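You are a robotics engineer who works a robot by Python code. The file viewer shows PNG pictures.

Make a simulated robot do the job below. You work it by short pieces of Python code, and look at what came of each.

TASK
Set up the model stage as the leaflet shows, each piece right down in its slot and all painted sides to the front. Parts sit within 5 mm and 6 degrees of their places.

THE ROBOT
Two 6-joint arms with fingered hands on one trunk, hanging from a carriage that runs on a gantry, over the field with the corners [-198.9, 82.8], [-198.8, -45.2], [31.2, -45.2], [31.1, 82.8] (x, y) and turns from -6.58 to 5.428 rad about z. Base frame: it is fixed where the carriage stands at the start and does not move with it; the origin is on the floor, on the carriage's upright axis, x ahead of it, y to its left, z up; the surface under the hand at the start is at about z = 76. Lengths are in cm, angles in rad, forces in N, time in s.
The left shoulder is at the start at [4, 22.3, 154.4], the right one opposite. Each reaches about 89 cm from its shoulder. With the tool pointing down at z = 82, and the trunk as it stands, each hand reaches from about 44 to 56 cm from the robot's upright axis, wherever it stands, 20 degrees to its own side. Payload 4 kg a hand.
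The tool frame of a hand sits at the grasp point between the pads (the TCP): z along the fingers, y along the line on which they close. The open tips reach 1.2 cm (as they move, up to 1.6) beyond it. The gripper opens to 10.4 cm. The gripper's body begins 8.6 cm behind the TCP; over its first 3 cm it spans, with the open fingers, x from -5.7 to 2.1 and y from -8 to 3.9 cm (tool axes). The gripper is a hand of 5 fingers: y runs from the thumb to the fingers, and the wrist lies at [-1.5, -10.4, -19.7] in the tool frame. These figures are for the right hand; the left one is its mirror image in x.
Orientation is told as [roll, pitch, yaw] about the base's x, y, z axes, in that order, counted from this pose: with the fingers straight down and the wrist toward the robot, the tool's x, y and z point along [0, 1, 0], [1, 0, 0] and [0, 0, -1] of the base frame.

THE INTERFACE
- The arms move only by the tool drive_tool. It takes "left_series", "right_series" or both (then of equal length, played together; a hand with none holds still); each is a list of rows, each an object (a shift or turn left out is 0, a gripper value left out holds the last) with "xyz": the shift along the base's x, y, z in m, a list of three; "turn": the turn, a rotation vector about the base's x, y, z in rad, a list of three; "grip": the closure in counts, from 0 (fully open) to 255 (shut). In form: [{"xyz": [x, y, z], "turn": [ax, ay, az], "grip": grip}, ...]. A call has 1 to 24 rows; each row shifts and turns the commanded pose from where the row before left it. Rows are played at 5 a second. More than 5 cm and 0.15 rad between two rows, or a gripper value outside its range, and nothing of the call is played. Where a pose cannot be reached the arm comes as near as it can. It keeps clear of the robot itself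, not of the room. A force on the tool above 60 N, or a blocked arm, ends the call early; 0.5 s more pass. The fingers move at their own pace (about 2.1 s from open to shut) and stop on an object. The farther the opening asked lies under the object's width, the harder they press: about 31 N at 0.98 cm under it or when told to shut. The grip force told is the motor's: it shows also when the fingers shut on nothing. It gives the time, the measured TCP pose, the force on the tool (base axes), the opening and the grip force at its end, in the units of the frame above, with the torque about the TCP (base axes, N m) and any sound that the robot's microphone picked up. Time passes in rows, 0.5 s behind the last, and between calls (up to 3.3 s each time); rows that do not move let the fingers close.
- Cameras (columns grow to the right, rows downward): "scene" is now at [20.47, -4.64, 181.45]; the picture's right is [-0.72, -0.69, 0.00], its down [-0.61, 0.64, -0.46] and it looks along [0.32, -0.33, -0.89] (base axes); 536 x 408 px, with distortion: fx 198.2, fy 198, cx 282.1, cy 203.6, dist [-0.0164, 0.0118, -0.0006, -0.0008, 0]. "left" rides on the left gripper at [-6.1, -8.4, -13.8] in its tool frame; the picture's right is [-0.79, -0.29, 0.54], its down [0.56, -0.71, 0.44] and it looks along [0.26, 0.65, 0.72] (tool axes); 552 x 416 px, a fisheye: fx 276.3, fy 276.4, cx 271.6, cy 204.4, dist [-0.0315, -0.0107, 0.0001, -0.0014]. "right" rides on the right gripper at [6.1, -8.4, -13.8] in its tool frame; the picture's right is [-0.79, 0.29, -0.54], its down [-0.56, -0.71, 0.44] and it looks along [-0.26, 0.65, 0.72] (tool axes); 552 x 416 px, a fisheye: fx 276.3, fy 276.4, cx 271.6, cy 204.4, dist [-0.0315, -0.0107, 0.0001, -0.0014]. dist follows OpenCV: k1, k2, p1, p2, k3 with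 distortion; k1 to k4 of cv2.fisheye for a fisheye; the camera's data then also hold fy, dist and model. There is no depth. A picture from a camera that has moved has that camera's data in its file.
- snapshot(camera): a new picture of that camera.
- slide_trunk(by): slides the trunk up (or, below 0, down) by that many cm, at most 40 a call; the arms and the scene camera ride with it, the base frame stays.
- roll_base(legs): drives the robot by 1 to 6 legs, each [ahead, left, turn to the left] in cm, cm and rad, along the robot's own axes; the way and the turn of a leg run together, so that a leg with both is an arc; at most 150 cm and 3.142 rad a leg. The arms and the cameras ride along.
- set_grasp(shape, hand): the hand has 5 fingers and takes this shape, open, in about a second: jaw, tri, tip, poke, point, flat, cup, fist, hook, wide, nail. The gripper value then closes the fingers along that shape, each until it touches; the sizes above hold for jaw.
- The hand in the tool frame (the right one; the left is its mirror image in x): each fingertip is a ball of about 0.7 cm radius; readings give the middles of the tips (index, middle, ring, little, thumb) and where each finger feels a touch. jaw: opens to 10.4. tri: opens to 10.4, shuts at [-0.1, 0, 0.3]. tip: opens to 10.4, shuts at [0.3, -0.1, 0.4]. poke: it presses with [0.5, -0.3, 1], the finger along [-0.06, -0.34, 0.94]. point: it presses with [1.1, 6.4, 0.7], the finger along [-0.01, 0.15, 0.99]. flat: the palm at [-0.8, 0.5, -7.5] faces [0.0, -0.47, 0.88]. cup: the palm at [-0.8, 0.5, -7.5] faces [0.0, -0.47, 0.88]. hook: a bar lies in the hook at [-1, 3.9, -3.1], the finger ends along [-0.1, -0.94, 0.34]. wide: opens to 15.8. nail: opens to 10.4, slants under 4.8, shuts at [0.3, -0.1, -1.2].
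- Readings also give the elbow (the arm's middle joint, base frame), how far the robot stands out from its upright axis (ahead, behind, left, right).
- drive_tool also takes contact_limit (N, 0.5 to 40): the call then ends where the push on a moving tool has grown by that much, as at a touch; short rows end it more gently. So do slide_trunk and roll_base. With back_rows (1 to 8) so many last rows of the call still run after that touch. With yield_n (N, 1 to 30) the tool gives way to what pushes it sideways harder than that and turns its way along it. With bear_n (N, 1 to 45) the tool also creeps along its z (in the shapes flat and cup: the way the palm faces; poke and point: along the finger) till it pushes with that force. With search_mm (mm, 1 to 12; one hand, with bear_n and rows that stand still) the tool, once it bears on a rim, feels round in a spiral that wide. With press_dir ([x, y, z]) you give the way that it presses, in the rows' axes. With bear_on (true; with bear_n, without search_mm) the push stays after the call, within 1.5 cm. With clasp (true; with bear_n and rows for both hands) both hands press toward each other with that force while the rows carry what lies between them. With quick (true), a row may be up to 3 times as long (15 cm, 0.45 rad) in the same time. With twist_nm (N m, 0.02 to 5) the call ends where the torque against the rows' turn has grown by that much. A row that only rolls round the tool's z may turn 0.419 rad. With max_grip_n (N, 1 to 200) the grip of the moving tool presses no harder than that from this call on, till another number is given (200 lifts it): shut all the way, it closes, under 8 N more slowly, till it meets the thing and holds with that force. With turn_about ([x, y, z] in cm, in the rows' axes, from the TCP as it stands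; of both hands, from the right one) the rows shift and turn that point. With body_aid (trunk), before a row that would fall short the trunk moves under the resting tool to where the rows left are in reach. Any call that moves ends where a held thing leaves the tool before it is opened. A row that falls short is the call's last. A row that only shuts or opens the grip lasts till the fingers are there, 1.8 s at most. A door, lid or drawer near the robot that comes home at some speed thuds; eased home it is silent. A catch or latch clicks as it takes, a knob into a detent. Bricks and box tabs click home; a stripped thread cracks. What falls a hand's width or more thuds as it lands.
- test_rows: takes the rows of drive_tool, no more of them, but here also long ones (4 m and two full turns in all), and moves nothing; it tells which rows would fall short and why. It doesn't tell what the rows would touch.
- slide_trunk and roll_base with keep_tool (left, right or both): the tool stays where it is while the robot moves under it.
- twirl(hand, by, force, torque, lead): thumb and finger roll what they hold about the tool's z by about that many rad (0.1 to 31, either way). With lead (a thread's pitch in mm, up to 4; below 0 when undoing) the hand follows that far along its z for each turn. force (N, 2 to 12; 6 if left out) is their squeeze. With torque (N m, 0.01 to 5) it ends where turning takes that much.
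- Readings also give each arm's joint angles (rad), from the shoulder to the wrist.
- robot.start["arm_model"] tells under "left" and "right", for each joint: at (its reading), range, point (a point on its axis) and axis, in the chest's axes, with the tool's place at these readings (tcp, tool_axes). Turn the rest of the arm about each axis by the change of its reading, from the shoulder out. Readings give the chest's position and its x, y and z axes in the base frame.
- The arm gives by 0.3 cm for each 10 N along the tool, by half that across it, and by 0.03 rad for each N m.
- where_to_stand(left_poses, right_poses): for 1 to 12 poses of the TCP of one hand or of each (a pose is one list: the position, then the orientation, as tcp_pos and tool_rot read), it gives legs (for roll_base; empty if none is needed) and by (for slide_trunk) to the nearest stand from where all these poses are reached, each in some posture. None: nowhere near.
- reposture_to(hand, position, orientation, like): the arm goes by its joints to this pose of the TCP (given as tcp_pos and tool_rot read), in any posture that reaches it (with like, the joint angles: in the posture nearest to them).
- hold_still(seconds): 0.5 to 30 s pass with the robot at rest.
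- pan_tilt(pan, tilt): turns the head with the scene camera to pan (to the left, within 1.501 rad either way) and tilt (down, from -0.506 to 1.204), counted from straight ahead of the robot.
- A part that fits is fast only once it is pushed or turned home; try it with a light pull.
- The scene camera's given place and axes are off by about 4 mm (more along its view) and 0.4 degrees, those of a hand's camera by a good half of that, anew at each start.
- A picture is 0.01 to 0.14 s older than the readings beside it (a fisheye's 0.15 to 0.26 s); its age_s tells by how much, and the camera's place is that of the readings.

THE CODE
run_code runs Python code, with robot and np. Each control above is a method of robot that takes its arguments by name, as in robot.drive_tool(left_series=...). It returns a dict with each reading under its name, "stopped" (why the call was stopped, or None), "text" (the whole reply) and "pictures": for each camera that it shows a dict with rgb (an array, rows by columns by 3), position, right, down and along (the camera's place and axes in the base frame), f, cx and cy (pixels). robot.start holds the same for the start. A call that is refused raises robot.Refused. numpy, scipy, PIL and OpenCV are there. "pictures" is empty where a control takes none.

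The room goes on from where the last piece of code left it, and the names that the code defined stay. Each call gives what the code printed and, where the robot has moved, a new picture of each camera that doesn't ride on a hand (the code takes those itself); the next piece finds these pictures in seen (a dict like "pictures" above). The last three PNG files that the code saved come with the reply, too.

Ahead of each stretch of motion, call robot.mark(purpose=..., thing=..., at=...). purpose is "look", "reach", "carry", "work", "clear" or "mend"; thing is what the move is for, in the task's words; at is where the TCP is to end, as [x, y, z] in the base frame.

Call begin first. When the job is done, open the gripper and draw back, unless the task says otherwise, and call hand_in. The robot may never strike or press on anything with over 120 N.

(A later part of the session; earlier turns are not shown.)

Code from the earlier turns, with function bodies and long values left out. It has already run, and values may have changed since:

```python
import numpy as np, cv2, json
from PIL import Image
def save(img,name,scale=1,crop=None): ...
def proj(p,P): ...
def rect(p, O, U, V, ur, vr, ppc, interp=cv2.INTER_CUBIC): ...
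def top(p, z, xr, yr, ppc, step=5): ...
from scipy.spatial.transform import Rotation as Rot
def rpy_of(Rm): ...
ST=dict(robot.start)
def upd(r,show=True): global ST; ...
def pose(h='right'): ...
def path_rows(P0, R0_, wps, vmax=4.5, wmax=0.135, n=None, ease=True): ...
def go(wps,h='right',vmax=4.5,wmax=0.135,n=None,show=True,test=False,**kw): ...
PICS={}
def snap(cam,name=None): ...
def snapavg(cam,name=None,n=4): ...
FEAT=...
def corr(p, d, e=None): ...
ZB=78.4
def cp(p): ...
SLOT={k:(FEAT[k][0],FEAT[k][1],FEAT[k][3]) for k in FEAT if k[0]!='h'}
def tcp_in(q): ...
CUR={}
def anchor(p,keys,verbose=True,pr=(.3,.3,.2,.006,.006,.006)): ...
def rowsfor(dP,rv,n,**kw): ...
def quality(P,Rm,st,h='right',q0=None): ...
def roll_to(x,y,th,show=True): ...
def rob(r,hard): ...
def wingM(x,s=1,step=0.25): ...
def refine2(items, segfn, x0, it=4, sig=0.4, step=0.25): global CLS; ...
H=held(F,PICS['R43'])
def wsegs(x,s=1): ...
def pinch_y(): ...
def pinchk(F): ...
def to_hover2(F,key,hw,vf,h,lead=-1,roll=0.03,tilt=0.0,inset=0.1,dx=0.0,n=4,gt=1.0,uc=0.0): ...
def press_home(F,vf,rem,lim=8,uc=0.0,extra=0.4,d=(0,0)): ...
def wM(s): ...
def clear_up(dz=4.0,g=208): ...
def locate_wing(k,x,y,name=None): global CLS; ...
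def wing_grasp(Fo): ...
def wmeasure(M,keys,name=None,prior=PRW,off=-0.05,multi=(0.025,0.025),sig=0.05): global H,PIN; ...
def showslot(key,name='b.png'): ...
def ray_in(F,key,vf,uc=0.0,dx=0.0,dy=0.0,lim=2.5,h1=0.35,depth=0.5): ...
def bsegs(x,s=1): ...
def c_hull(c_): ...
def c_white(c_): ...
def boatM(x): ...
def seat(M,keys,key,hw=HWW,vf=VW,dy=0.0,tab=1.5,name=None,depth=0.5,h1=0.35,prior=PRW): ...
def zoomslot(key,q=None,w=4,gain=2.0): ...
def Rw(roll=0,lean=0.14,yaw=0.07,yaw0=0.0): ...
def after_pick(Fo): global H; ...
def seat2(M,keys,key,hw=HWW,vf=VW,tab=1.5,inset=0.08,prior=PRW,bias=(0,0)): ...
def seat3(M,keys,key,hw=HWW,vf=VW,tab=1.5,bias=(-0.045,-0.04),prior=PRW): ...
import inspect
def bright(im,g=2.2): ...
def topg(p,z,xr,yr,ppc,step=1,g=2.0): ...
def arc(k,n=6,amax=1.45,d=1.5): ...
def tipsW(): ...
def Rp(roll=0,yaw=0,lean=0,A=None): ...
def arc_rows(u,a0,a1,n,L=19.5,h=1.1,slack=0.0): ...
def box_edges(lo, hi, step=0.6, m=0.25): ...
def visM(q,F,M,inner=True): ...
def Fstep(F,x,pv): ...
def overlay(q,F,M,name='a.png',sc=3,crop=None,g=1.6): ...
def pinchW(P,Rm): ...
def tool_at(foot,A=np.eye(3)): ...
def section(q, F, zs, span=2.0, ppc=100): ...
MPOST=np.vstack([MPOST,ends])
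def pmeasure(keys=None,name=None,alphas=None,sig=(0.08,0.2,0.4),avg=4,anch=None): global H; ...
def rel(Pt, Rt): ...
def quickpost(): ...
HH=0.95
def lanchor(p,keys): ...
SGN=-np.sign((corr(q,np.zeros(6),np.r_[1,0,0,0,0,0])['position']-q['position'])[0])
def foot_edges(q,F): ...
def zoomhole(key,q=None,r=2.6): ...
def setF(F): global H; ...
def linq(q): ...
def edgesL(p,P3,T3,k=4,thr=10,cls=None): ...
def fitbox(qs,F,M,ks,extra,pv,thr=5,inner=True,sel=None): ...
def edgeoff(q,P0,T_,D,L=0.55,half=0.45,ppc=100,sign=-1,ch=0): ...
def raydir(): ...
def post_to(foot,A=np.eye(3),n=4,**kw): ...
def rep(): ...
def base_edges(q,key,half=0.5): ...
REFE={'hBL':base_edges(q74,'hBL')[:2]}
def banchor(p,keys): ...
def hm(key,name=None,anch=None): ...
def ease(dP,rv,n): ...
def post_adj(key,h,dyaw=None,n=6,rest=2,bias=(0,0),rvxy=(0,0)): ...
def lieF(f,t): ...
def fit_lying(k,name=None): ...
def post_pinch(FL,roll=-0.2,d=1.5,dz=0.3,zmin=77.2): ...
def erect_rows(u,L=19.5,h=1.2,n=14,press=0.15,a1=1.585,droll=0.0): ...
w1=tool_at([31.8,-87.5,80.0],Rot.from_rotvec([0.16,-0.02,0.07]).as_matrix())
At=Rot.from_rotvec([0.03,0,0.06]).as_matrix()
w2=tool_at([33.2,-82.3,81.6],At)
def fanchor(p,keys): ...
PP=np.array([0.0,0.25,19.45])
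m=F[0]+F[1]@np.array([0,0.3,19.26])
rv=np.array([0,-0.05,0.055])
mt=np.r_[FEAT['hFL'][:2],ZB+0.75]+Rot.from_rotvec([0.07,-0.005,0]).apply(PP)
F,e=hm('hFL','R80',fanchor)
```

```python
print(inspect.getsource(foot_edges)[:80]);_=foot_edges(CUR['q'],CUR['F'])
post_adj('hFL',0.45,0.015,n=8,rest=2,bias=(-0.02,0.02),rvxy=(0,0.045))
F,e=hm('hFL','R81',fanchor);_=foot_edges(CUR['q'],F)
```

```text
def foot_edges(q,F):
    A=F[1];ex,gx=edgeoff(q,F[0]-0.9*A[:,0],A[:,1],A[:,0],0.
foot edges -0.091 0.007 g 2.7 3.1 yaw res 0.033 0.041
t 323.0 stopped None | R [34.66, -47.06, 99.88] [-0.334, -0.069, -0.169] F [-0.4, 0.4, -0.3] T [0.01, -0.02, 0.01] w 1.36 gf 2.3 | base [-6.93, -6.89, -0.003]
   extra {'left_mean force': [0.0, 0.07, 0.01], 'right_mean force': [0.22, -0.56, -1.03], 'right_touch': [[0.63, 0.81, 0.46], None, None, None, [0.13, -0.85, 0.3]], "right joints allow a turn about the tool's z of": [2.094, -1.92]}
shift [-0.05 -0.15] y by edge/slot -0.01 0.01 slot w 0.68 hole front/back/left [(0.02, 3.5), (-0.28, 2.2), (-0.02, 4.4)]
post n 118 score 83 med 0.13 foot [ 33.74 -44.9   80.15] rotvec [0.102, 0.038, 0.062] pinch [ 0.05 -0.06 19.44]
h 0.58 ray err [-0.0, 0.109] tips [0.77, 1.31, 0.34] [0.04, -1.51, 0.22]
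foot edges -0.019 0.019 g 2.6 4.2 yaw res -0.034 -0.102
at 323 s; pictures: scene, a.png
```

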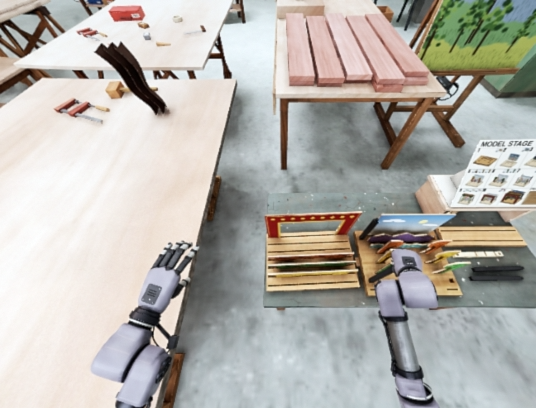

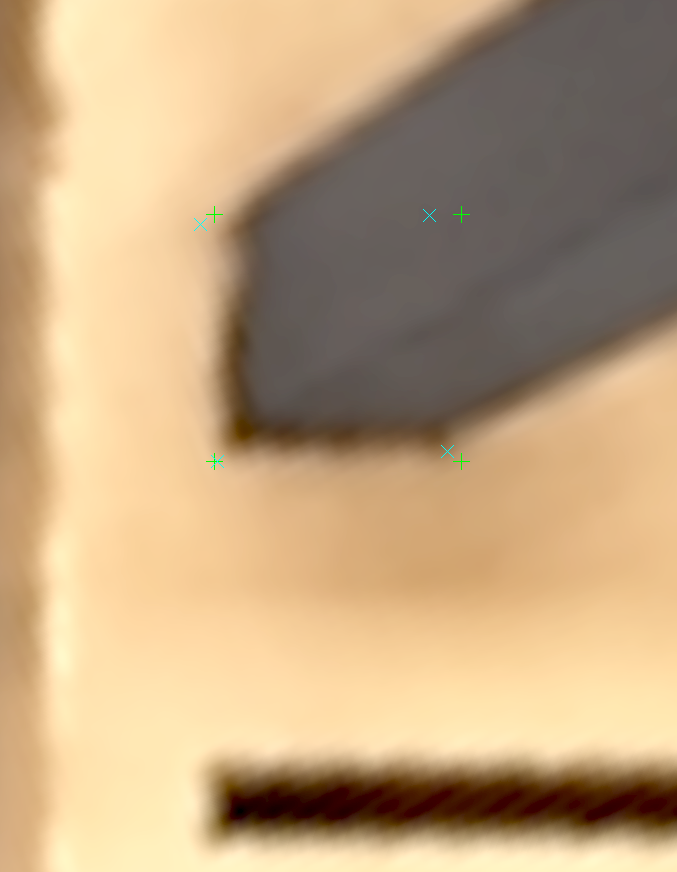

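```python
d=raydir();print(d)
rows=ease(np.array([-0.09,0.04,0])-d*0.25,[0,0,0],3)+rowsfor(-d*0.55,[0,0,0],4)+rowsfor([0,0,-0.25],[0,0,0],2)
upd(robot.drive_tool(right_series=rows,contact_limit=1.5))
F,e=hm('hFL','R82',fanchor)
```

```text
[-0.21  0.31  1.  ]
t 325.1 stopped None | R [34.84, -47.32, 98.86] [-0.334, -0.069, -0.169] F [-0.2, -0.1, 0.5] T [0.02, -0.03, 0.0] w 1.36 gf 2.7 | base [-6.93, -6.89, -0.003]
   extra {'right_touch': [[0.6, 0.84, 0.45], None, None, None, [0.06, -0.89, 0.27]], "right joints allow a turn about the tool's z of": [2.094, -1.92]}
shift [-0.1   0.15] y by edge/slot 0.0 -0.0 slot w 0.68 hole front/back/left [(0.02, 3.5), (-0.24, 2.2), (-0.02, 3.8)]
post n 119 score 90 med 0.14 foot [ 33.94 -45.22  79.09] rotvec [0.097, 0.04, -0.034] pinch [ 0.02  0.25 19.44]
h -0.48 ray err [-0.032, 0.119] tips [0.77, 1.31, 0.34] [0.04, -1.51, 0.22]
at 325 s; pictures: scene, a.png
```

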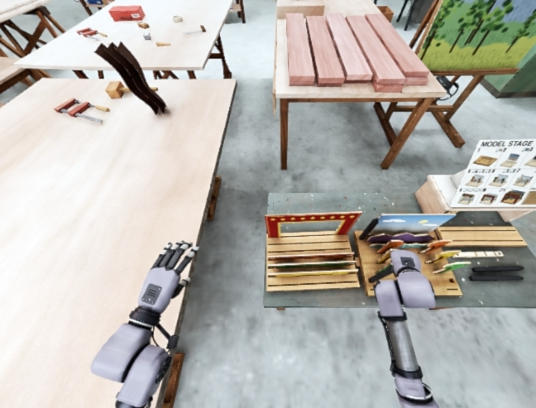

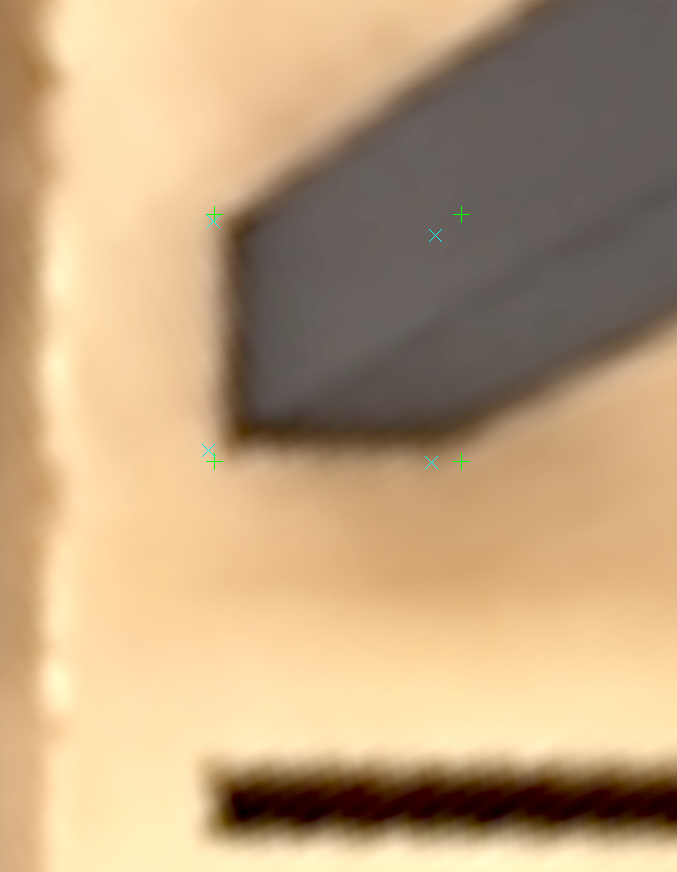

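```python
def post_home(key,rem,tilt=None):
    F=CUR['F'];v=Rot.from_matrix(F[1]).as_rotvec() if tilt is None else np.array(tilt);rv=np.array([-v[0],-v[1],0]);C=np.r_[FEAT[key][:2],ZB]
    dP=C+Rot.from_rotvec(rv).apply(CUR['P']-C)-CUR['P']+[0,0,-0.4]
    return upd(robot.drive_tool(right_series=rowsfor(dP,rv,4)+rowsfor([0,0,-(rem-0.4+0.45)],[0,0,0],7),contact_limit=2.5))
z0=pose()[0][2]
post_home('hFL',2.0)
print('went down',z0-pose()[0][2])
p=snap('right','R83');save(p['rgb'],'a.png',2)
```

```text
t 327.9 stopped stopped in row 11 (right hand): the force on the tool changed by as much as was asked; the commanded pose now lies on the row's line, as far along as the tool got | R [33.96, -45.48, 96.8] [-0.421, -0.119, -0.161] F [-0.1, 0.3, 0.0] T [-0.02, -0.03, 0.0] w 1.37 gf 2.7 | base [-6.93, -6.89, -0.003]
   extra {'right_touch': [[0.57, 0.75, 0.33], [-1.23, 0.6, -2.57], None, None, [0.17, -0.87, 0.35]], "right joints allow a turn about the tool's z of": [2.269, -1.92], 'stopped in row 11 (right hand)': "the force on the tool changed by as much as was asked; the commanded pose now lies on the row's line, as far along as the tool got"}
went down 2.0600000000000023
at 328 s; pictures: scene, a.png
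```

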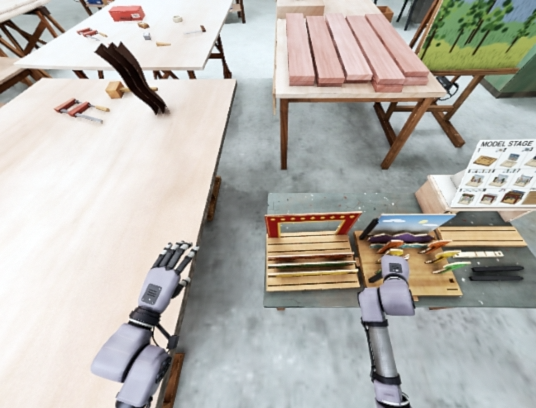

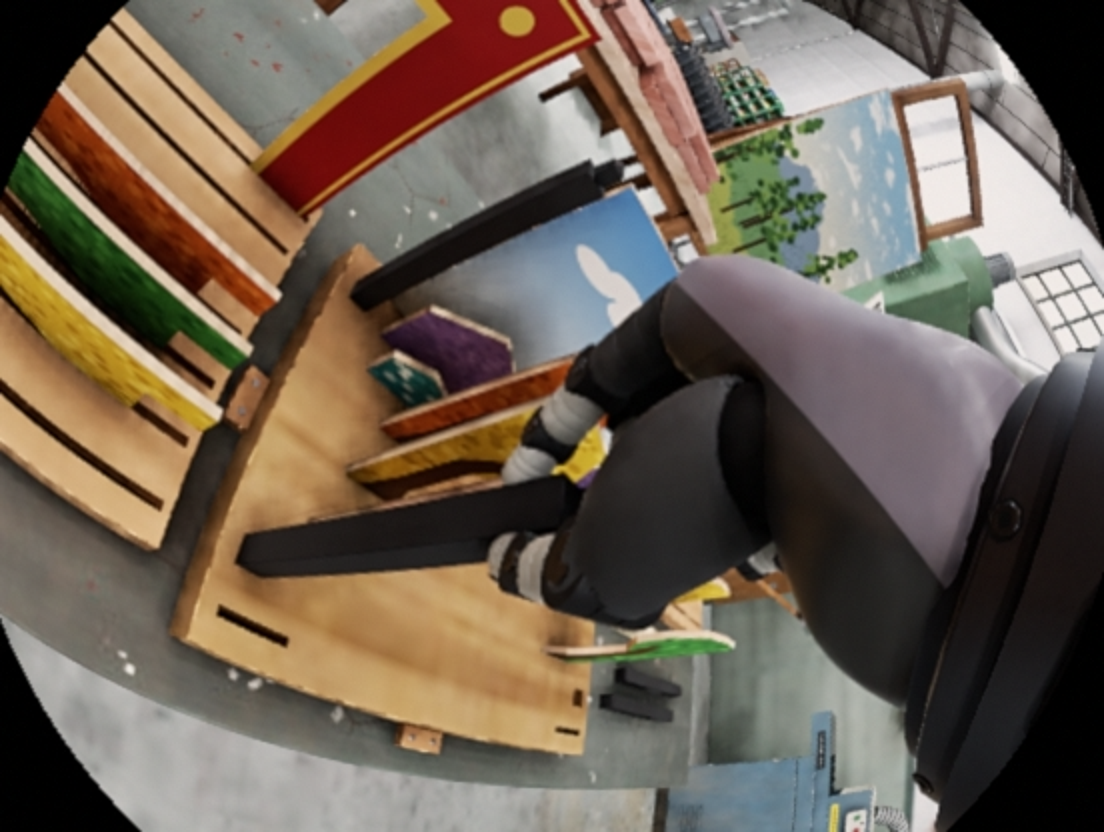

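```python
P,Rm=pose()
robot.mark(purpose='clear',thing='second black post',at=(P+[0,0,5.5]).round(1).tolist())
upd(robot.drive_tool(right_series=[{'xyz':[0,-0.0015,0.001],'grip':194},{},{}]+rowsfor([0,0,5.5],[0,0,0],3)))
robot.mark(purpose='reach',thing='third black post',at=[35.2,-111.3,78])
roll_to(1.0,-44.6,0)
Rg=Rp(-0.25,0.0)
wps=[(np.array([38.5,-98,91.0]),Rg),(np.array([35.2,-111.4,80.6]),Rg)]
t=robot.test_rows(right_series=path_rows(*pose(),wps,4.5,0.135,None))['text'];print(t)
if t.startswith('every'):
    go(wps);FL=fit_lying(3,'R84')
```

```text
t 329.6 stopped None | R [33.91, -45.45, 102.47] [-0.421, -0.119, -0.161] F [-0.1, -0.2, -0.1] T [-0.03, -0.01, 0.04] w 2.24 gf 0.1 | base [-6.93, -6.89, -0.003]
   extra {"right joints allow a turn about the tool's z of": [2.094, -1.745]}
t 332.3 stopped None | R [42.69, -83.48, 102.46] [-0.422, -0.12, -0.157] F [-0.2, -0.4, -0.5] T [0.0, 0.01, 0.02] w 2.24 gf 0.1 | base [1.58, -44.92, 0.006]
every row is in reach
right fingertips at the last pose, as now bent (base frame): [[37.2, -111.1, 80.1], [34.5, -111.0, 85.4], [33.9, -112.3, 86.5], [33.3, -113.6, 87.5], [33.1, -111.1, 80.2]]
t 335.3 stopped None | R [35.23, -111.26, 80.5] [-0.245, -0.076, -0.17] F [0.0, 0.4, -0.6] T [-0.02, -0.01, -0.02] w 2.26 gf 0.1 | base [1.59, -44.96, 0.006]
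   extra {"right joints allow a turn about the tool's z of": [0.0, 0.0]}
lying n 98 score 65 foot [ 35.3  -92.49  76.85] shoulder [  35.66 -113.49   76.73]
at 335 s; pictures: scene, a.png
```

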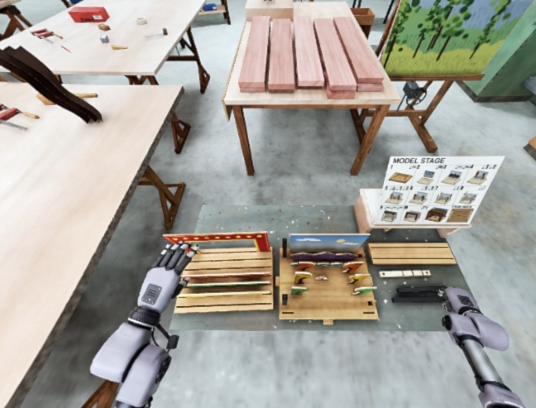

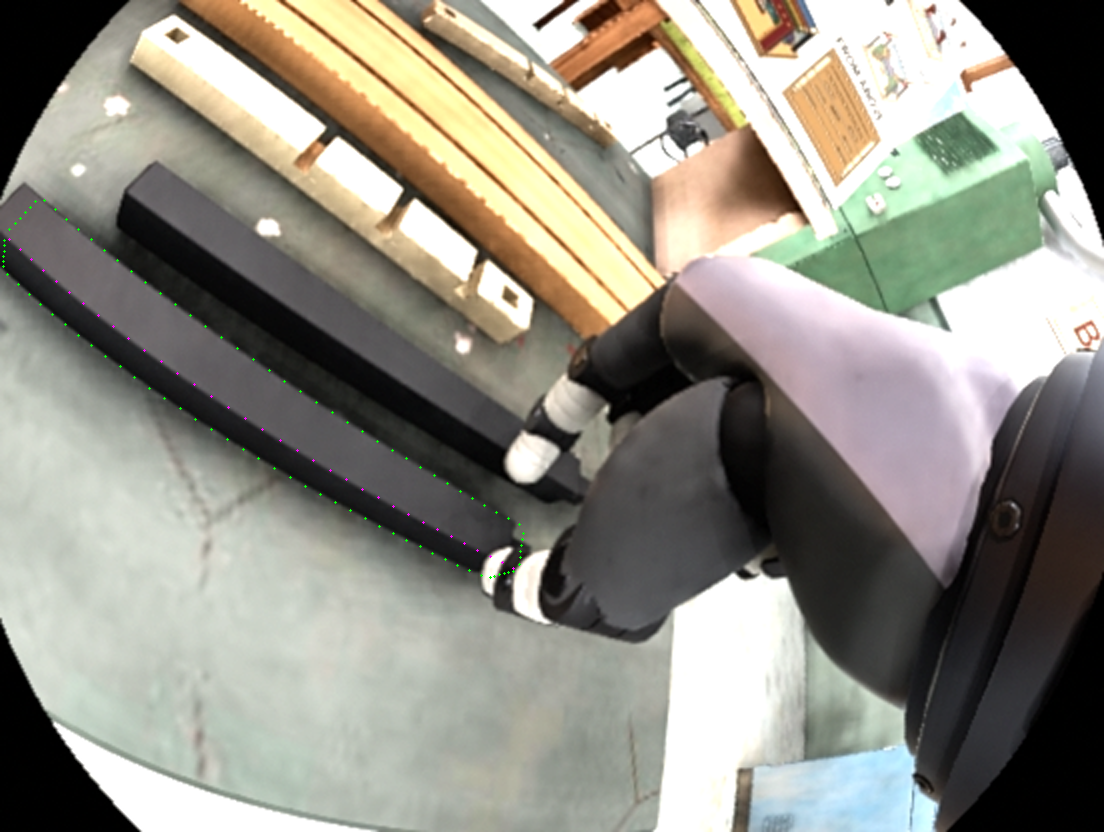

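```python
q=cp('R84')
Image.fromarray(np.vstack([topg(q,78.0,(32,42),(-118,-90),36),topg(cp('R77'),78.0,(28,38),(-118,-90),36)])).save('a.png')
```

```text
at 335 s; pictures: a.png
```

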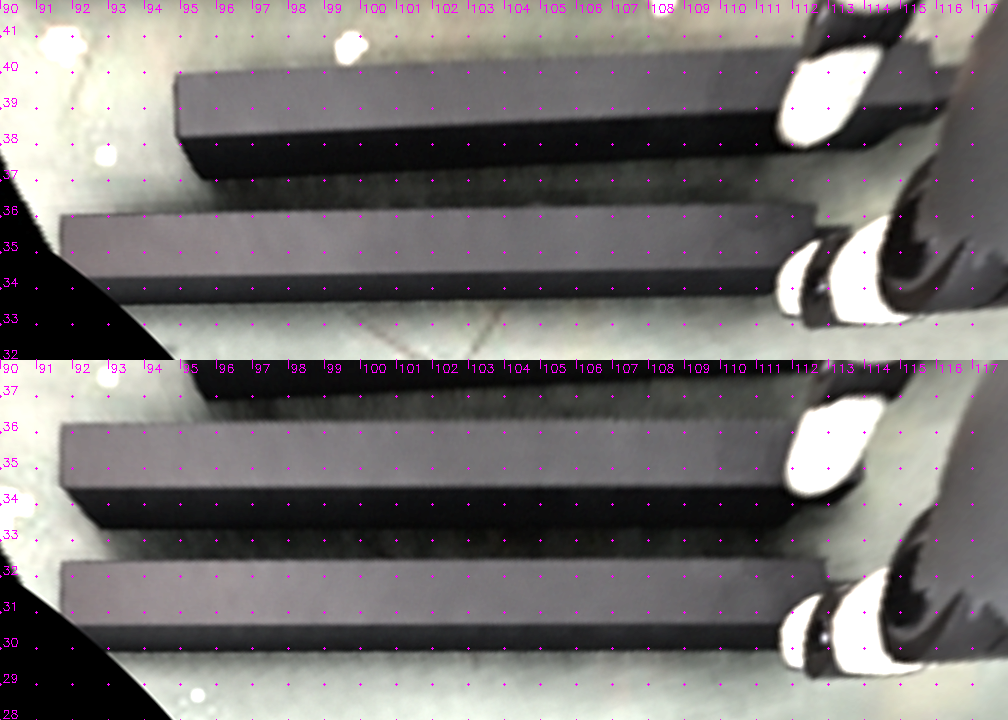

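```python
FL=lieF((35.22,-91.7),(35.53,-112.68));FL=(FL[0]-[0,0,0.35],FL[1])
r=post_pinch(FL,roll=-0.25)
assert not r['stopped']
robot.mark(purpose='carry',thing='third black post to the back right hole',at=[53.8,-82.5,100])
rows=erect_rows(FL[1][:2,2],n=12,press=0.0,a1=1.44,droll=-0.09)
t=robot.test_rows(right_series=rows+rowsfor([1,1,4.5],[0,0,0],3))['text'];print(t)
if t.startswith('every'):
    upd(robot.drive_tool(right_series=rows))
    TOUCH=[];PP=np.array([0.0,0.25,19.45])
    F=pmeasure(None,'R85',alphas=np.arange(1.35,1.6,0.04),sig=(0.15,0.3,0.1));overlay(CUR['q'],F,MPOST,sc=2)
```

```text
pinch at [  35.51 -111.2    77.25]
t 336.9 stopped None | R [35.49, -111.41, 77.71] [-0.238, -0.064, -0.152] F [-0.3, 0.5, 0.6] T [-0.02, 0.02, 0.02] w 2.26 gf 0.1 | base [1.59, -44.96, 0.006]
   extra {"right joints allow a turn about the tool's z of": [0.0, 0.0]}
t 338.0 stopped None | R [35.46, -111.4, 77.7] [-0.237, -0.063, -0.152] F [-0.5, -0.4, -0.2] T [0.01, 0.0, 0.0] w 1.36 gf 3.0 | base [1.59, -44.96, 0.006]
   extra {'left_mean force': [-0.06, 0.0, 0.11], 'right_mean force': [0.13, -0.29, 0.31], 'right_touch': [[0.61, 0.69, 0.38], None, None, None, [0.14, -1.02, 0.26]], "right joints allow a turn about the tool's z of": [0.0, 0.0]}
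[0.61, 1.16, 0.49] [-0.08, -1.74, 0.25] [[0.61, 0.69, 0.38], None, None, None, [0.14, -1.02, 0.26]]
every row is in reach
right fingertips at the last pose, as now bent (base frame): [[37.5, -92.0, 100.1], [35.6, -91.5, 105.7], [34.9, -92.6, 107.0], [34.4, -93.9, 108.0], [34.5, -92.1, 100.2]]
t 340.8 stopped None | R [35.26, -93.21, 96.15] [-0.324, -0.081, -0.144] F [0.9, -0.2, 0.8] T [0.01, 0.01, -0.04] w 1.09 gf 2.5 | base [1.59, -44.96, 0.006]
   extra {'right_touch': [[0.44, 0.68, 0.52], None, None, None, [0.21, -1.08, 0.27]], "right joints allow a turn about the tool's z of": [2.094, -2.269]}
post n 121 score 64 med 0.21 foot [ 35.11 -89.14  76.45] rotvec [0.192, -0.018, 0.088] pinch [ 0.09 -0.15 19.64]
at 341 s; pictures: scene, a.png
```

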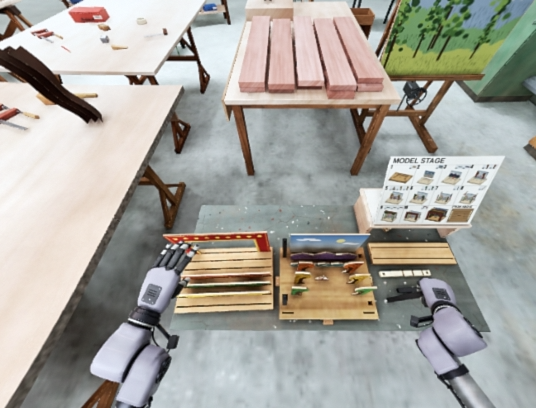

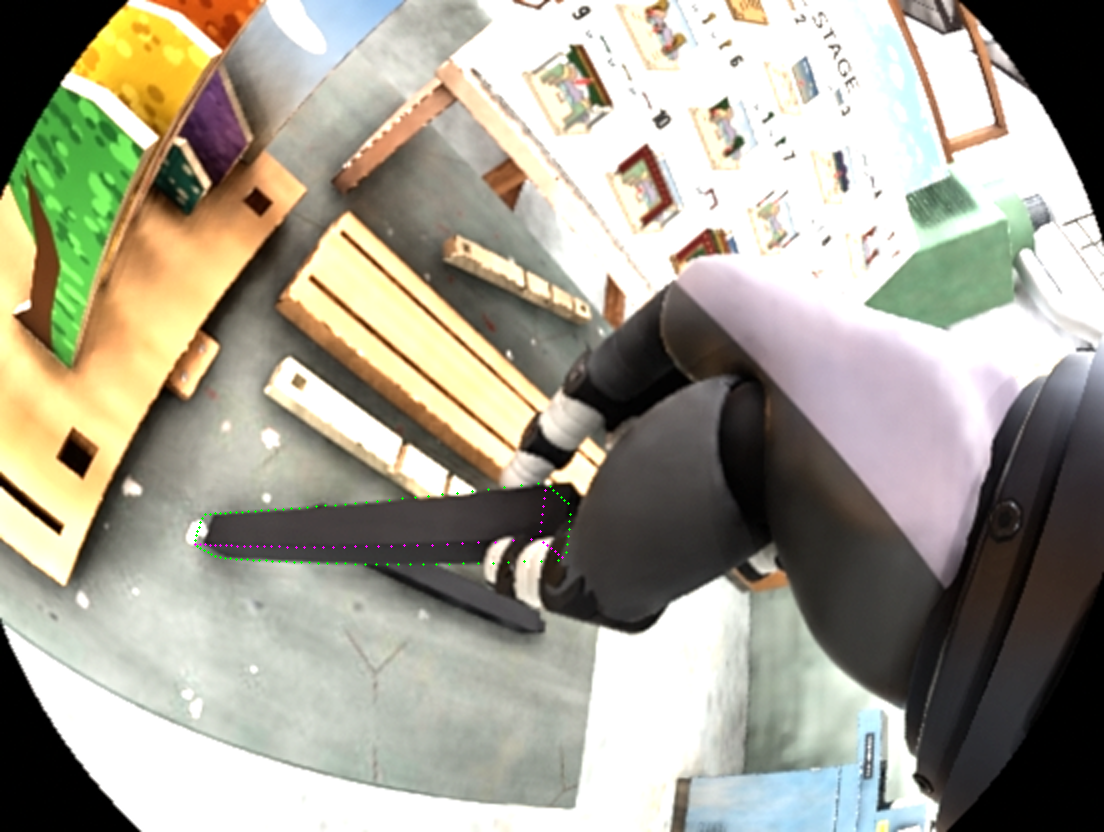

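```python
P,Rm=pose();m=P+Rm@np.mean(np.array(ST['right_fingertips'])[[0,4]],0)
rv=np.array([-0.04,0.05,-0.07]);Rt=Rot.from_rotvec(rv).as_matrix()@Rm;off=Rt@Rm.T@(P-m)
mt=np.r_[FEAT['hBR'][:2],ZB+1.3]+[-0.5,-0.1,0]+Rot.from_rotvec([0.12,0.035,0]).apply([0,0.1,19.45])
wps=[(P+[0.8,0.5,4.3],Rot.from_rotvec(rv*0.3).as_matrix()@Rm),(np.array([46,-87.5,101.2]),Rt),(mt+off,Rt)]
rows=path_rows(P,Rm,wps,2.8,0.135,14);print(mt+off,robot.test_rows(right_series=rows)['text'])
upd(robot.drive_tool(right_series=rows+[{}]*5))
def ranchor(p,keys):
    key=keys[0];q=cp(p);x,y=FEAT[key][:2];d=np.zeros(3);sh=lambda d:corr(q,np.zeros(6),np.r_[d,0,0,0])
    def E(q1,half): return np.array([edgeoff(q1,[x+s_,y-2.2,ZB],[1,0,0],[0,1,0],0.6,half,sign=1) for s_ in(-4,-2.8,3.4)]),edgeoff(q1,[x+4.15,y-1.45,ZB],[0,1,0],[-1,0,0],0.4,half,sign=1)
    if 'r' not in REFE: e,b_=E(lanchor(PICS['R76'],['hBR']),0.3);REFE['r']=(e[:,0],b_[0]);print('ref',REFE['r'])
    for half in(0.5,0.25):
        e,b_=E(sh(d),half);ey=e[:,0]-REFE['r'][0];d=d+SGN*np.array([-(b_[0]-REFE['r'][1]),np.median(ey),0])
    q1=sh(d);h_=[edgeoff(q1,[x-HH,y+0.6,ZB],[0,1,0],[1,0,0],0.2,.25),edgeoff(q1,[x+HH,y+0.6,ZB],[0,1,0],[-1,0,0],0.2,.25),edgeoff(q1,[x,y+HH,ZB],[1,0,0],[0,-1,0],0.6,.25)]
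    print('shift',d[:2].round(2),'res',ey.round(2),e[:,1].round(1),round(float(b_[1]),1),'hole front/back/left',[(round(float(a),2),round(float(c),1)) for a,c in h_])
    return q1
TOUCH=[];F=pmeasure(['hBR'],None,alphas=np.arange(1.38,1.58,0.03),sig=(0.15,0.3,0.05),anch=ranchor)
PP=np.array([0,0.1,19.45]);F,e=hm('hBR','R86',ranchor);overlay(CUR['q'],F,MPOST,'b.png',sc=2)
```

```text
[ 54.26 -83.34 100.63] every row is in reach
right fingertips at the last pose, as now bent (base frame): [[55.5, -83.2, 100.0], [53.9, -82.3, 105.8], [53.3, -83.5, 107.1], [52.7, -84.6, 108.2], [52.5, -83.1, 100.3]]
t 344.7 stopped None | R [54.16, -83.19, 100.55] [-0.376, -0.038, -0.211] F [-0.1, -0.7, -0.2] T [-0.04, 0.01, -0.02] w 1.09 gf 2.7 | base [1.59, -44.96, 0.006]
   extra {'left_mean force': [0.15, -0.02, -0.23], 'right_mean force': [-0.1, 0.14, -0.37], 'right_touch': [[0.47, 0.63, 0.5], None, None, None, [0.03, -1.14, 0.32]], "right joints allow a turn about the tool's z of": [2.618, -1.92]}
hole shift [-0.23 -0.  ] last -0.0 0.002 g 2.3 1.6 size x 1.89
ref (array([0.1 , 0.1 , 0.11]), np.float64(0.029943354936189957))
shift [-0.24 -0.09] res [ 0.03 -0.02 -0.02] [3.8 2.6 3.3] 3.4 hole front/back/left [(-0.05, 1.1), (0.05, 1.5), (-0.05, 1.0)]
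post n 117 score 77 med 0.19 foot [ 52.89 -80.36  80.84] rotvec [0.151, 0.042, 0.026] pinch [-0.06  0.16 19.47]
shift [-0.24 -0.09] res [ 0.03 -0.02 -0.02] [3.5 2.4 3. ] 3.1 hole front/back/left [(-0.05, 1.0), (0.04, 1.4), (-0.04, 0.9)]
post n 117 score 77 med 0.18 foot [ 52.89 -80.35  80.85] rotvec [0.15, 0.042, 0.026] pinch [-0.05  0.14 19.46]
h 1.29 ray err [-0.715, 0.086] tips [0.61, 1.16, 0.49] [-0.08, -1.74, 0.25]
at 345 s; pictures: scene, a.png, b.png
```

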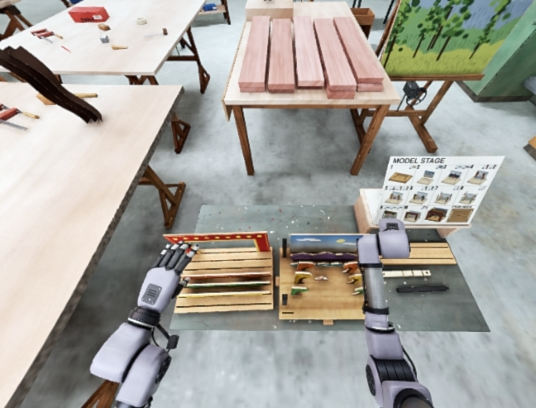

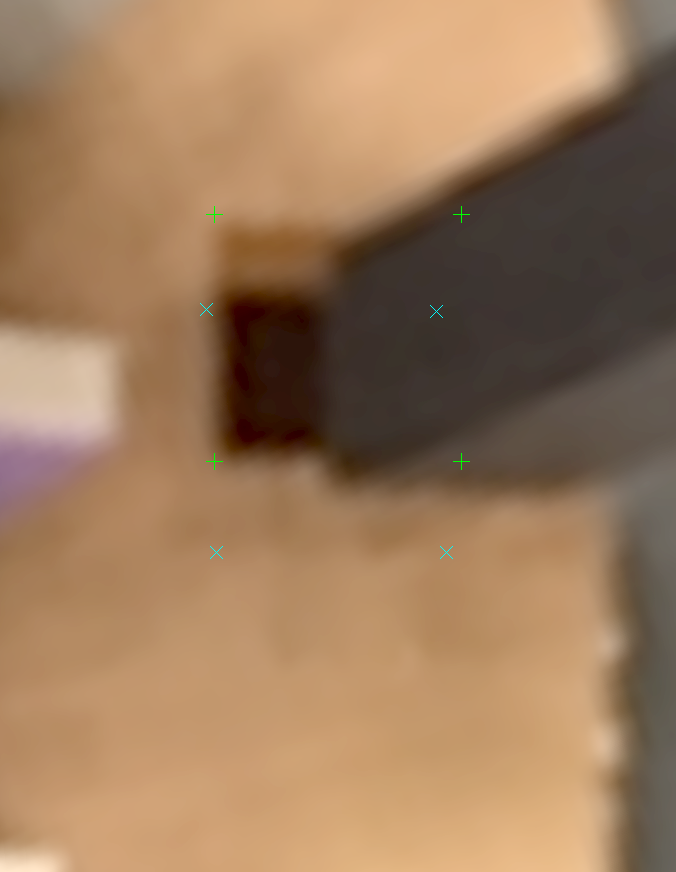

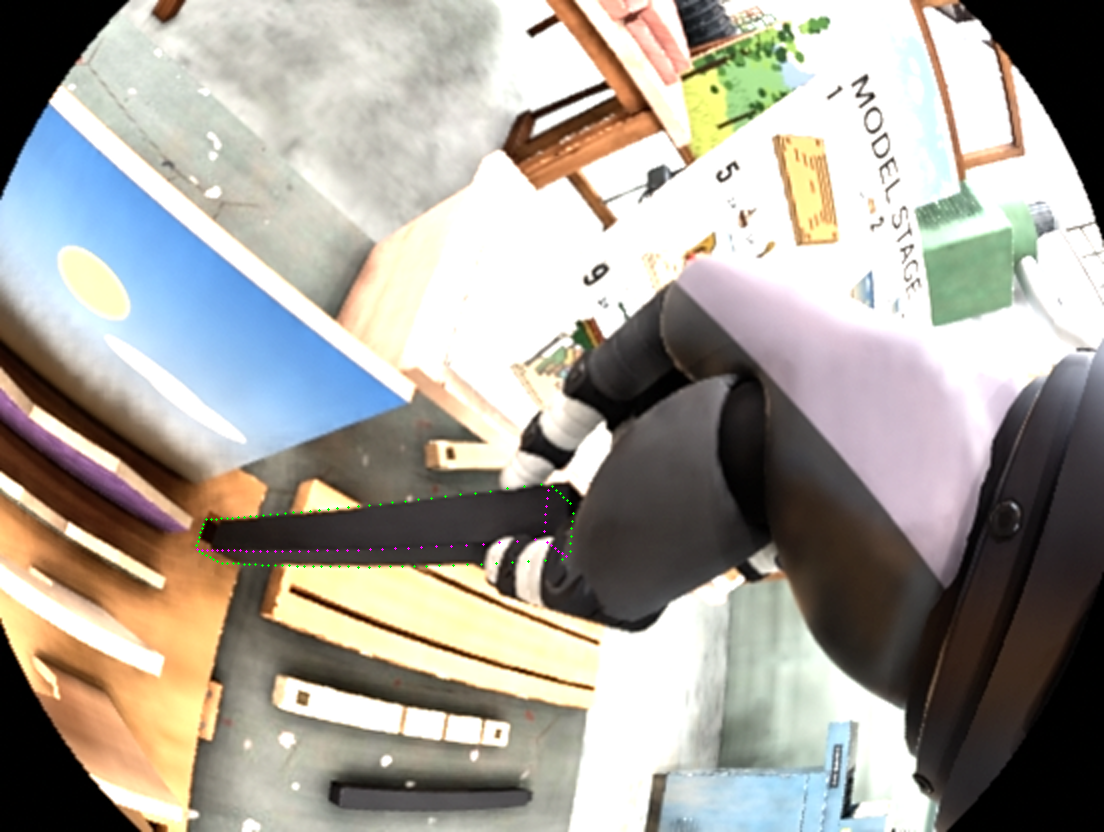

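```python
def footpen(q,F):
    def col(z):
        pts=np.array([[s_,0.9,z] for s_ in(-.45,0,.45)]+[[-0.9,s_,z] for s_ in(-.2,.3)]);uv=proj(q,F[0]+pts@F[1].T).astype(np.float32)
        return cv2.remap(q['rgb'].astype(np.float32),uv[:,:1].copy(),uv[:,1:].copy(),cv2.INTER_LINEAR)[:,0]
    ref=col(4.0);d=np.concatenate([np.linalg.norm(col(z)-ref,axis=1) for z in(0.9,1.4)])
    return 40*np.clip((d-10)/15,0,1).mean()
def pmeasure(keys=None,name=None,alphas=None,sig=(0.08,0.2,0.4),avg=4,anch=None):
    global H
    p=snapavg('right',name,avg);q=(anch or anchor)(p,keys) if keys else cp(p);q['raw']=p;P,Rm=tcp_in(q);m,ax=pinchW(P,Rm)
    def extra(G_): return np.r_[(G_[1].T@(m-G_[0])-PP)/np.array(sig),np.cross(G_[1][:,0],ax)/0.04]
    starts=[];sc=lambda o:o[1]-footpen(q,o[0])
    if alphas is not None:
        y0=np.cross([0,0,1],ax);y0/=np.linalg.norm(y0);B0=np.c_[ax,y0,np.cross(ax,y0)]
        for a in alphas:
            for l in(-0.04,0,0.04):
                A_=B0@Rot.from_euler('yx',[l,np.pi/2-a]).as_matrix();starts.append((m-A_@PP,A_))
    else:
        A0=Rm@H[1];O=P+Rm@H[0];pl=A0.T@(m-O)
        for v in [(0,0,0),(.02,0,0),(-.02,0,0),(0,.02,0),(0,-.02,0),(0,.045,0),(0,-.045,0)]:
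            A_=Rot.from_rotvec(v).as_matrix()@A0;starts.append((m-A_@pl,A_))
    best=max((fitbox([q],F_,MPOST,(7,4,2,2),extra,PP,thr=2.5) for F_ in starts),key=sc);F=best[0]
    d=q['position']-F[0];d[2]=0;d/=np.linalg.norm(d);c2=[best];C=F[0]+F[1]@PP
    for s_ in(-1.2,-0.9,-0.6,-0.3,0.3,0.6):
        dR=Rot.from_rotvec(np.cross([0,0,-1],d)*s_/19.4).as_matrix()
        c2.append(fitbox([q],(C+dR@(F[0]-C),dR@F[1]),MPOST,(2,2,1.5),extra,PP,thr=2.5))
    best=max(c2,key=sc);F=best[0]
    H=(Rm.T@(F[0]-P),Rm.T@F[1]);CUR.update(q=q,F=F,P=P,R=Rm,p=p)
    print('post n',best[3],'score',round(best[1]),'pen',round(footpen(q,F)),'med',round(float(best[2]),2),'foot',F[0].round(2),'rotvec',Rot.from_matrix(F[1]).as_rotvec().round(3).tolist(),'pinch',(F[1].T@(m-F[0])).round(2))
    return F
F,e=hm('hBR','R86',ranchor);_=foot_edges(CUR['q'],F)
```

```text
shift [-0.24 -0.09] res [ 0.03 -0.02 -0.02] [3.5 2.4 3. ] 3.1 hole front/back/left [(-0.05, 1.0), (0.05, 1.3), (-0.05, 0.9)]
post n 117 score 74 pen 7 med 0.21 foot [ 53.29 -81.19  80.84] rotvec [0.099, 0.018, 0.014] pinch [ 0.02 -0.02 19.37]
h 1.27 ray err [-0.297, -0.777] tips [0.61, 1.16, 0.49] [-0.08, -1.74, 0.25]
foot edges -0.022 0.293 g 0.9 0.0 yaw res -0.07 -0.146
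at 345 s; pictures: a.png
```

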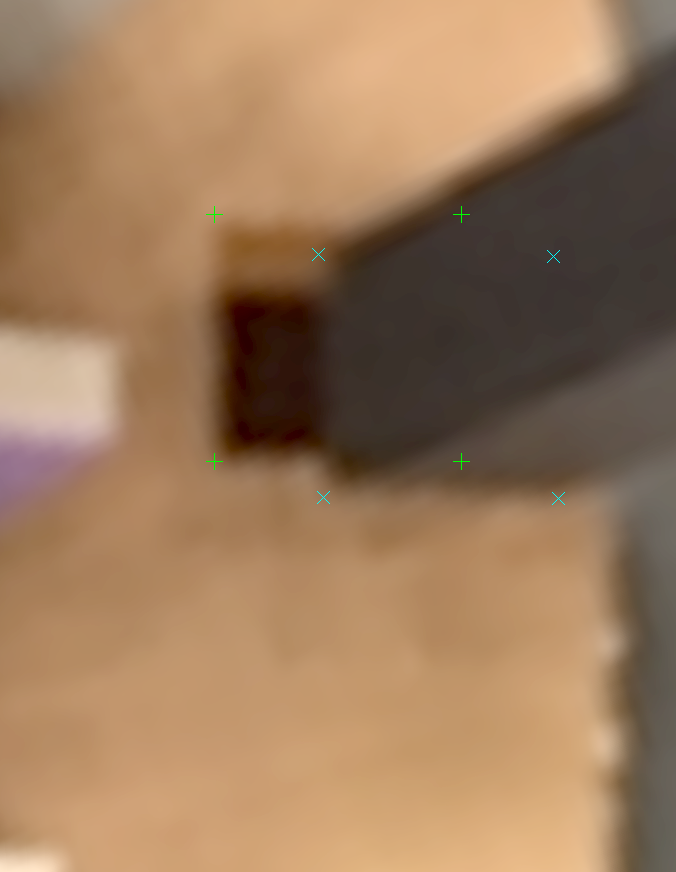

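```python
robot.mark(purpose='work',thing='third black post into the back right hole',at=[54,-81,97.0])
post_adj('hBR',0.5,0.01,n=8,rest=2,bias=(-0.03,0.06),rvxy=(0,0.025))
F,e=hm('hBR','R87',ranchor);_=foot_edges(CUR['q'],F)
```

```text
t 346.8 stopped None | R [55.13, -82.67, 99.83] [-0.381, -0.012, -0.2] F [1.1, -1.5, -0.4] T [0.01, 0.03, 0.0] w 1.09 gf 2.7 | base [1.59, -44.96, 0.006]
   extra {'left_mean force': [-0.56, -0.01, 0.24], 'right_mean force': [0.06, -0.1, 0.36], 'right_touch': [[0.39, 0.75, 0.48], None, None, None, [0.07, -1.05, 0.32]], "right joints allow a turn about the tool's z of": [2.443, -2.618]}
shift [-0.21  0.  ] res [ 0.01 -0.    0.03] [3.8 2.6 3.5] 3.2 hole front/back/left [(-0.04, 0.3), (-0.12, 0.7), (-0.02, 0.3)]
post n 118 score 76 pen 5 med 0.16 foot [ 53.61 -80.58  80.09] rotvec [0.101, 0.047, 0.035] pinch [ 0.11  0.01 19.44]
h 0.52 ray err [-0.144, 0.09] tips [0.61, 1.16, 0.49] [-0.08, -1.74, 0.25]
foot edges -0.266 -0.006 g 0.4 0.3 yaw res 0.334 -0.112
at 347 s; pictures: scene, a.png
```

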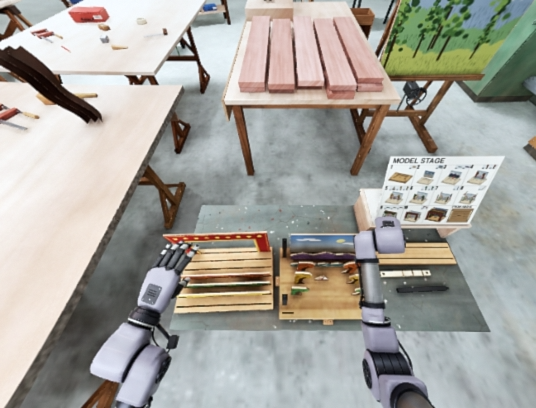

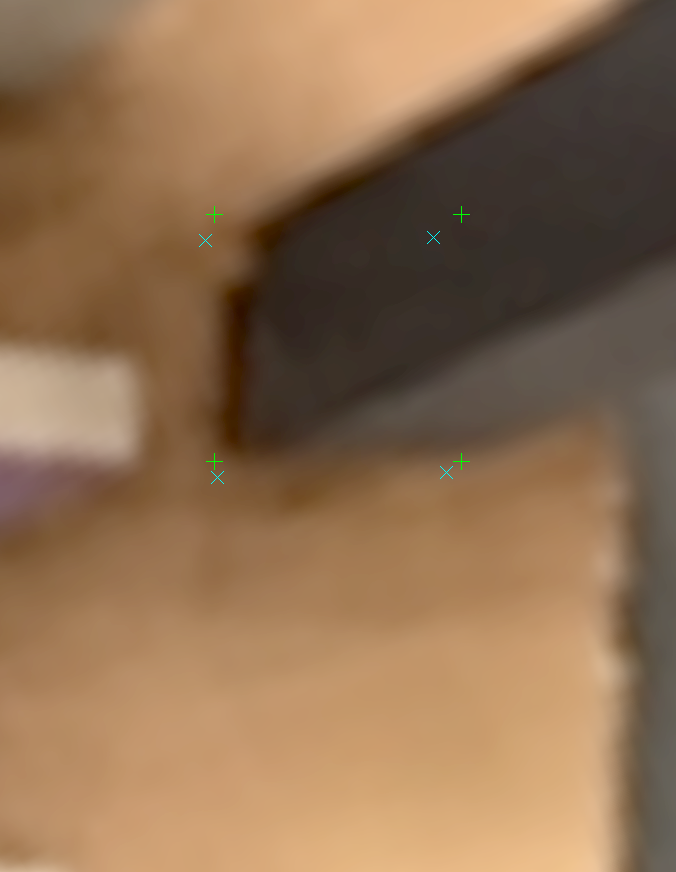

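```python
def slivers(key,q=None):
    q=q or CUR['q'];x,y=FEAT[key][:2]
    a=rect(q,[x-0.25,y+HH,ZB],[1,0,0],[0,-1,0],(-.45,.45),(-0.3,0.6),20).astype(float)[::-1].mean(1)
    b_=rect(q,[x-HH,y+0.1,ZB],[0,1,0],[1,0,0],(-.45,.45),(-0.3,0.6),20).astype(float)[::-1].mean(1)
    print('s   ',np.round(np.arange(18)/20-0.275,2).tolist())
    for n_,v in(('left',a),('front',b_)): print(n_,'R',v[:,0].round().astype(int).tolist(),'B',v[:,2].round().astype(int).tolist())
slivers('hBR')
upd(robot.hold_still(seconds=0.5),False);print(ST['right_mean force'])
F,e=hm('hBR','R88',ranchor);slivers('hBR')
```

```text
s    [-0.28, -0.23, -0.18, -0.13, -0.08, -0.03, 0.02, 0.07, 0.12, 0.18, 0.22, 0.28, 0.32, 0.38, 0.42, 0.48, 0.52, 0.57]
left R [64, 62, 59, 56, 50, 42, 33, 25, 20, 18, 18, 19, 19, 19, 18, 17, 17, 16] B [18, 17, 17, 16, 14, 10, 5, 1, 0, 1, 3, 6, 7, 8, 8, 8, 8, 8]
front R [62, 59, 56, 53, 49, 45, 40, 35, 31, 28, 26, 25, 23, 21, 20, 18, 18, 17] B [15, 14, 14, 14, 14, 14, 14, 13, 13, 13, 13, 13, 12, 11, 10, 9, 9, 9]
[-0.1, -0.21, -0.33]
shift [-0.16  0.  ] res [ 0.01 -0.01  0.02] [3.8 2.3 3.2] 3.2 hole front/back/left [(0.0, 0.5), (-0.21, 0.7), (-0.01, 0.4)]
post n 119 score 79 pen 8 med 0.17 foot [ 53.68 -80.6   80.04] rotvec [0.098, 0.045, 0.034] pinch [ 0.11 -0.02 19.47]
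h 0.47 ray err [-0.081, 0.085] tips [0.61, 1.16, 0.49] [-0.08, -1.74, 0.25]
s    [-0.28, -0.23, -0.18, -0.13, -0.08, -0.03, 0.02, 0.07, 0.12, 0.18, 0.22, 0.28, 0.32, 0.38, 0.42, 0.48, 0.52, 0.57]
left R [70, 68, 66, 62, 56, 48, 38, 28, 21, 18, 19, 20, 22, 21, 21, 20, 20, 19] B [21, 20, 19, 18, 16, 12, 6, 1, 0, 1, 3, 6, 9, 10, 10, 9, 10, 10]
front R [67, 64, 62, 58, 55, 50, 44, 38, 34, 32, 30, 29, 27, 25, 23, 21, 20, 19] B [16, 15, 14, 14, 15, 14, 13, 12, 12, 14, 15, 16, 15, 14, 13, 12, 11, 10]
at 347 s; pictures: scene, a.png
```

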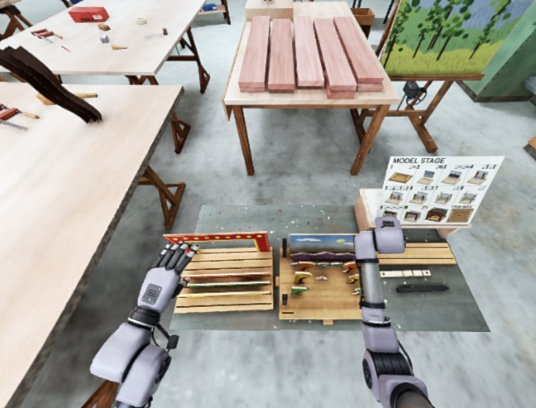

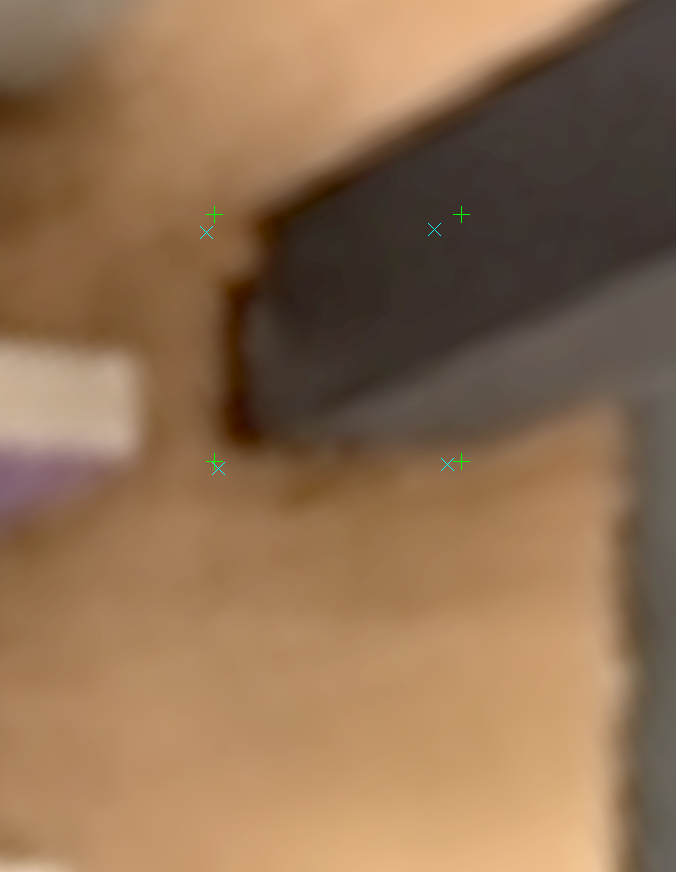

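```python
d=raydir();print(d);F=CUR['F'];rv=np.array([0,0,0.025])
dP=F[0]+Rot.from_rotvec(rv).apply(CUR['P']-F[0])-CUR['P']+[-0.06,0.23,0]-d*0.1
rows=ease(dP,rv,5)+rowsfor(-d*0.6,[0,0,0],4)+rowsfor([0,0,-0.25],[0,0,0],2)
upd(robot.drive_tool(right_series=rows,contact_limit=1.5))
F,e=hm('hBR','R89',ranchor);slivers('hBR')
```

```text
[-0.17  0.33  1.  ]
t 349.9 stopped None | R [55.14, -82.66, 98.84] [-0.383, -0.01, -0.172] F [0.7, -0.7, -0.4] T [0.0, 0.01, 0.0] w 1.09 gf 3.1 | base [1.59, -44.96, 0.006]
   extra {'right_touch': [[0.47, 0.69, 0.4], None, None, None, [0.19, -1.17, 0.36]], "right joints allow a turn about the tool's z of": [2.269, -2.443]}
shift [-0.08 -0.24] res [-0. -0.  0.] [3.9 2.2 3.3] 3.7 hole front/back/left [(-0.13, 0.3), (-0.24, 0.5), (-0.05, 0.1)]
post n 121 score 76 pen 18 med 0.17 foot [ 53.74 -80.85  79.1 ] rotvec [0.098, 0.048, 0.053] pinch [ 0.06 -0.04 19.43]
h -0.46 ray err [-0.178, 0.144] tips [0.61, 1.16, 0.49] [-0.08, -1.74, 0.25]
s    [-0.28, -0.23, -0.18, -0.13, -0.08, -0.03, 0.02, 0.07, 0.12, 0.18, 0.22, 0.28, 0.32, 0.38, 0.42, 0.48, 0.52, 0.57]
left R [44, 41, 38, 36, 33, 29, 25, 20, 16, 14, 12, 12, 12, 12, 13, 13, 14, 14] B [9, 8, 7, 7, 7, 7, 6, 4, 3, 3, 3, 4, 5, 5, 5, 6, 6, 6]
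front R [56, 52, 47, 42, 35, 29, 26, 24, 23, 23, 22, 21, 20, 19, 18, 18, 17, 16] B [13, 13, 12, 11, 9, 7, 7, 8, 10, 11, 11, 10, 10, 9, 9, 8, 8, 8]
at 350 s; pictures: scene, a.png
```

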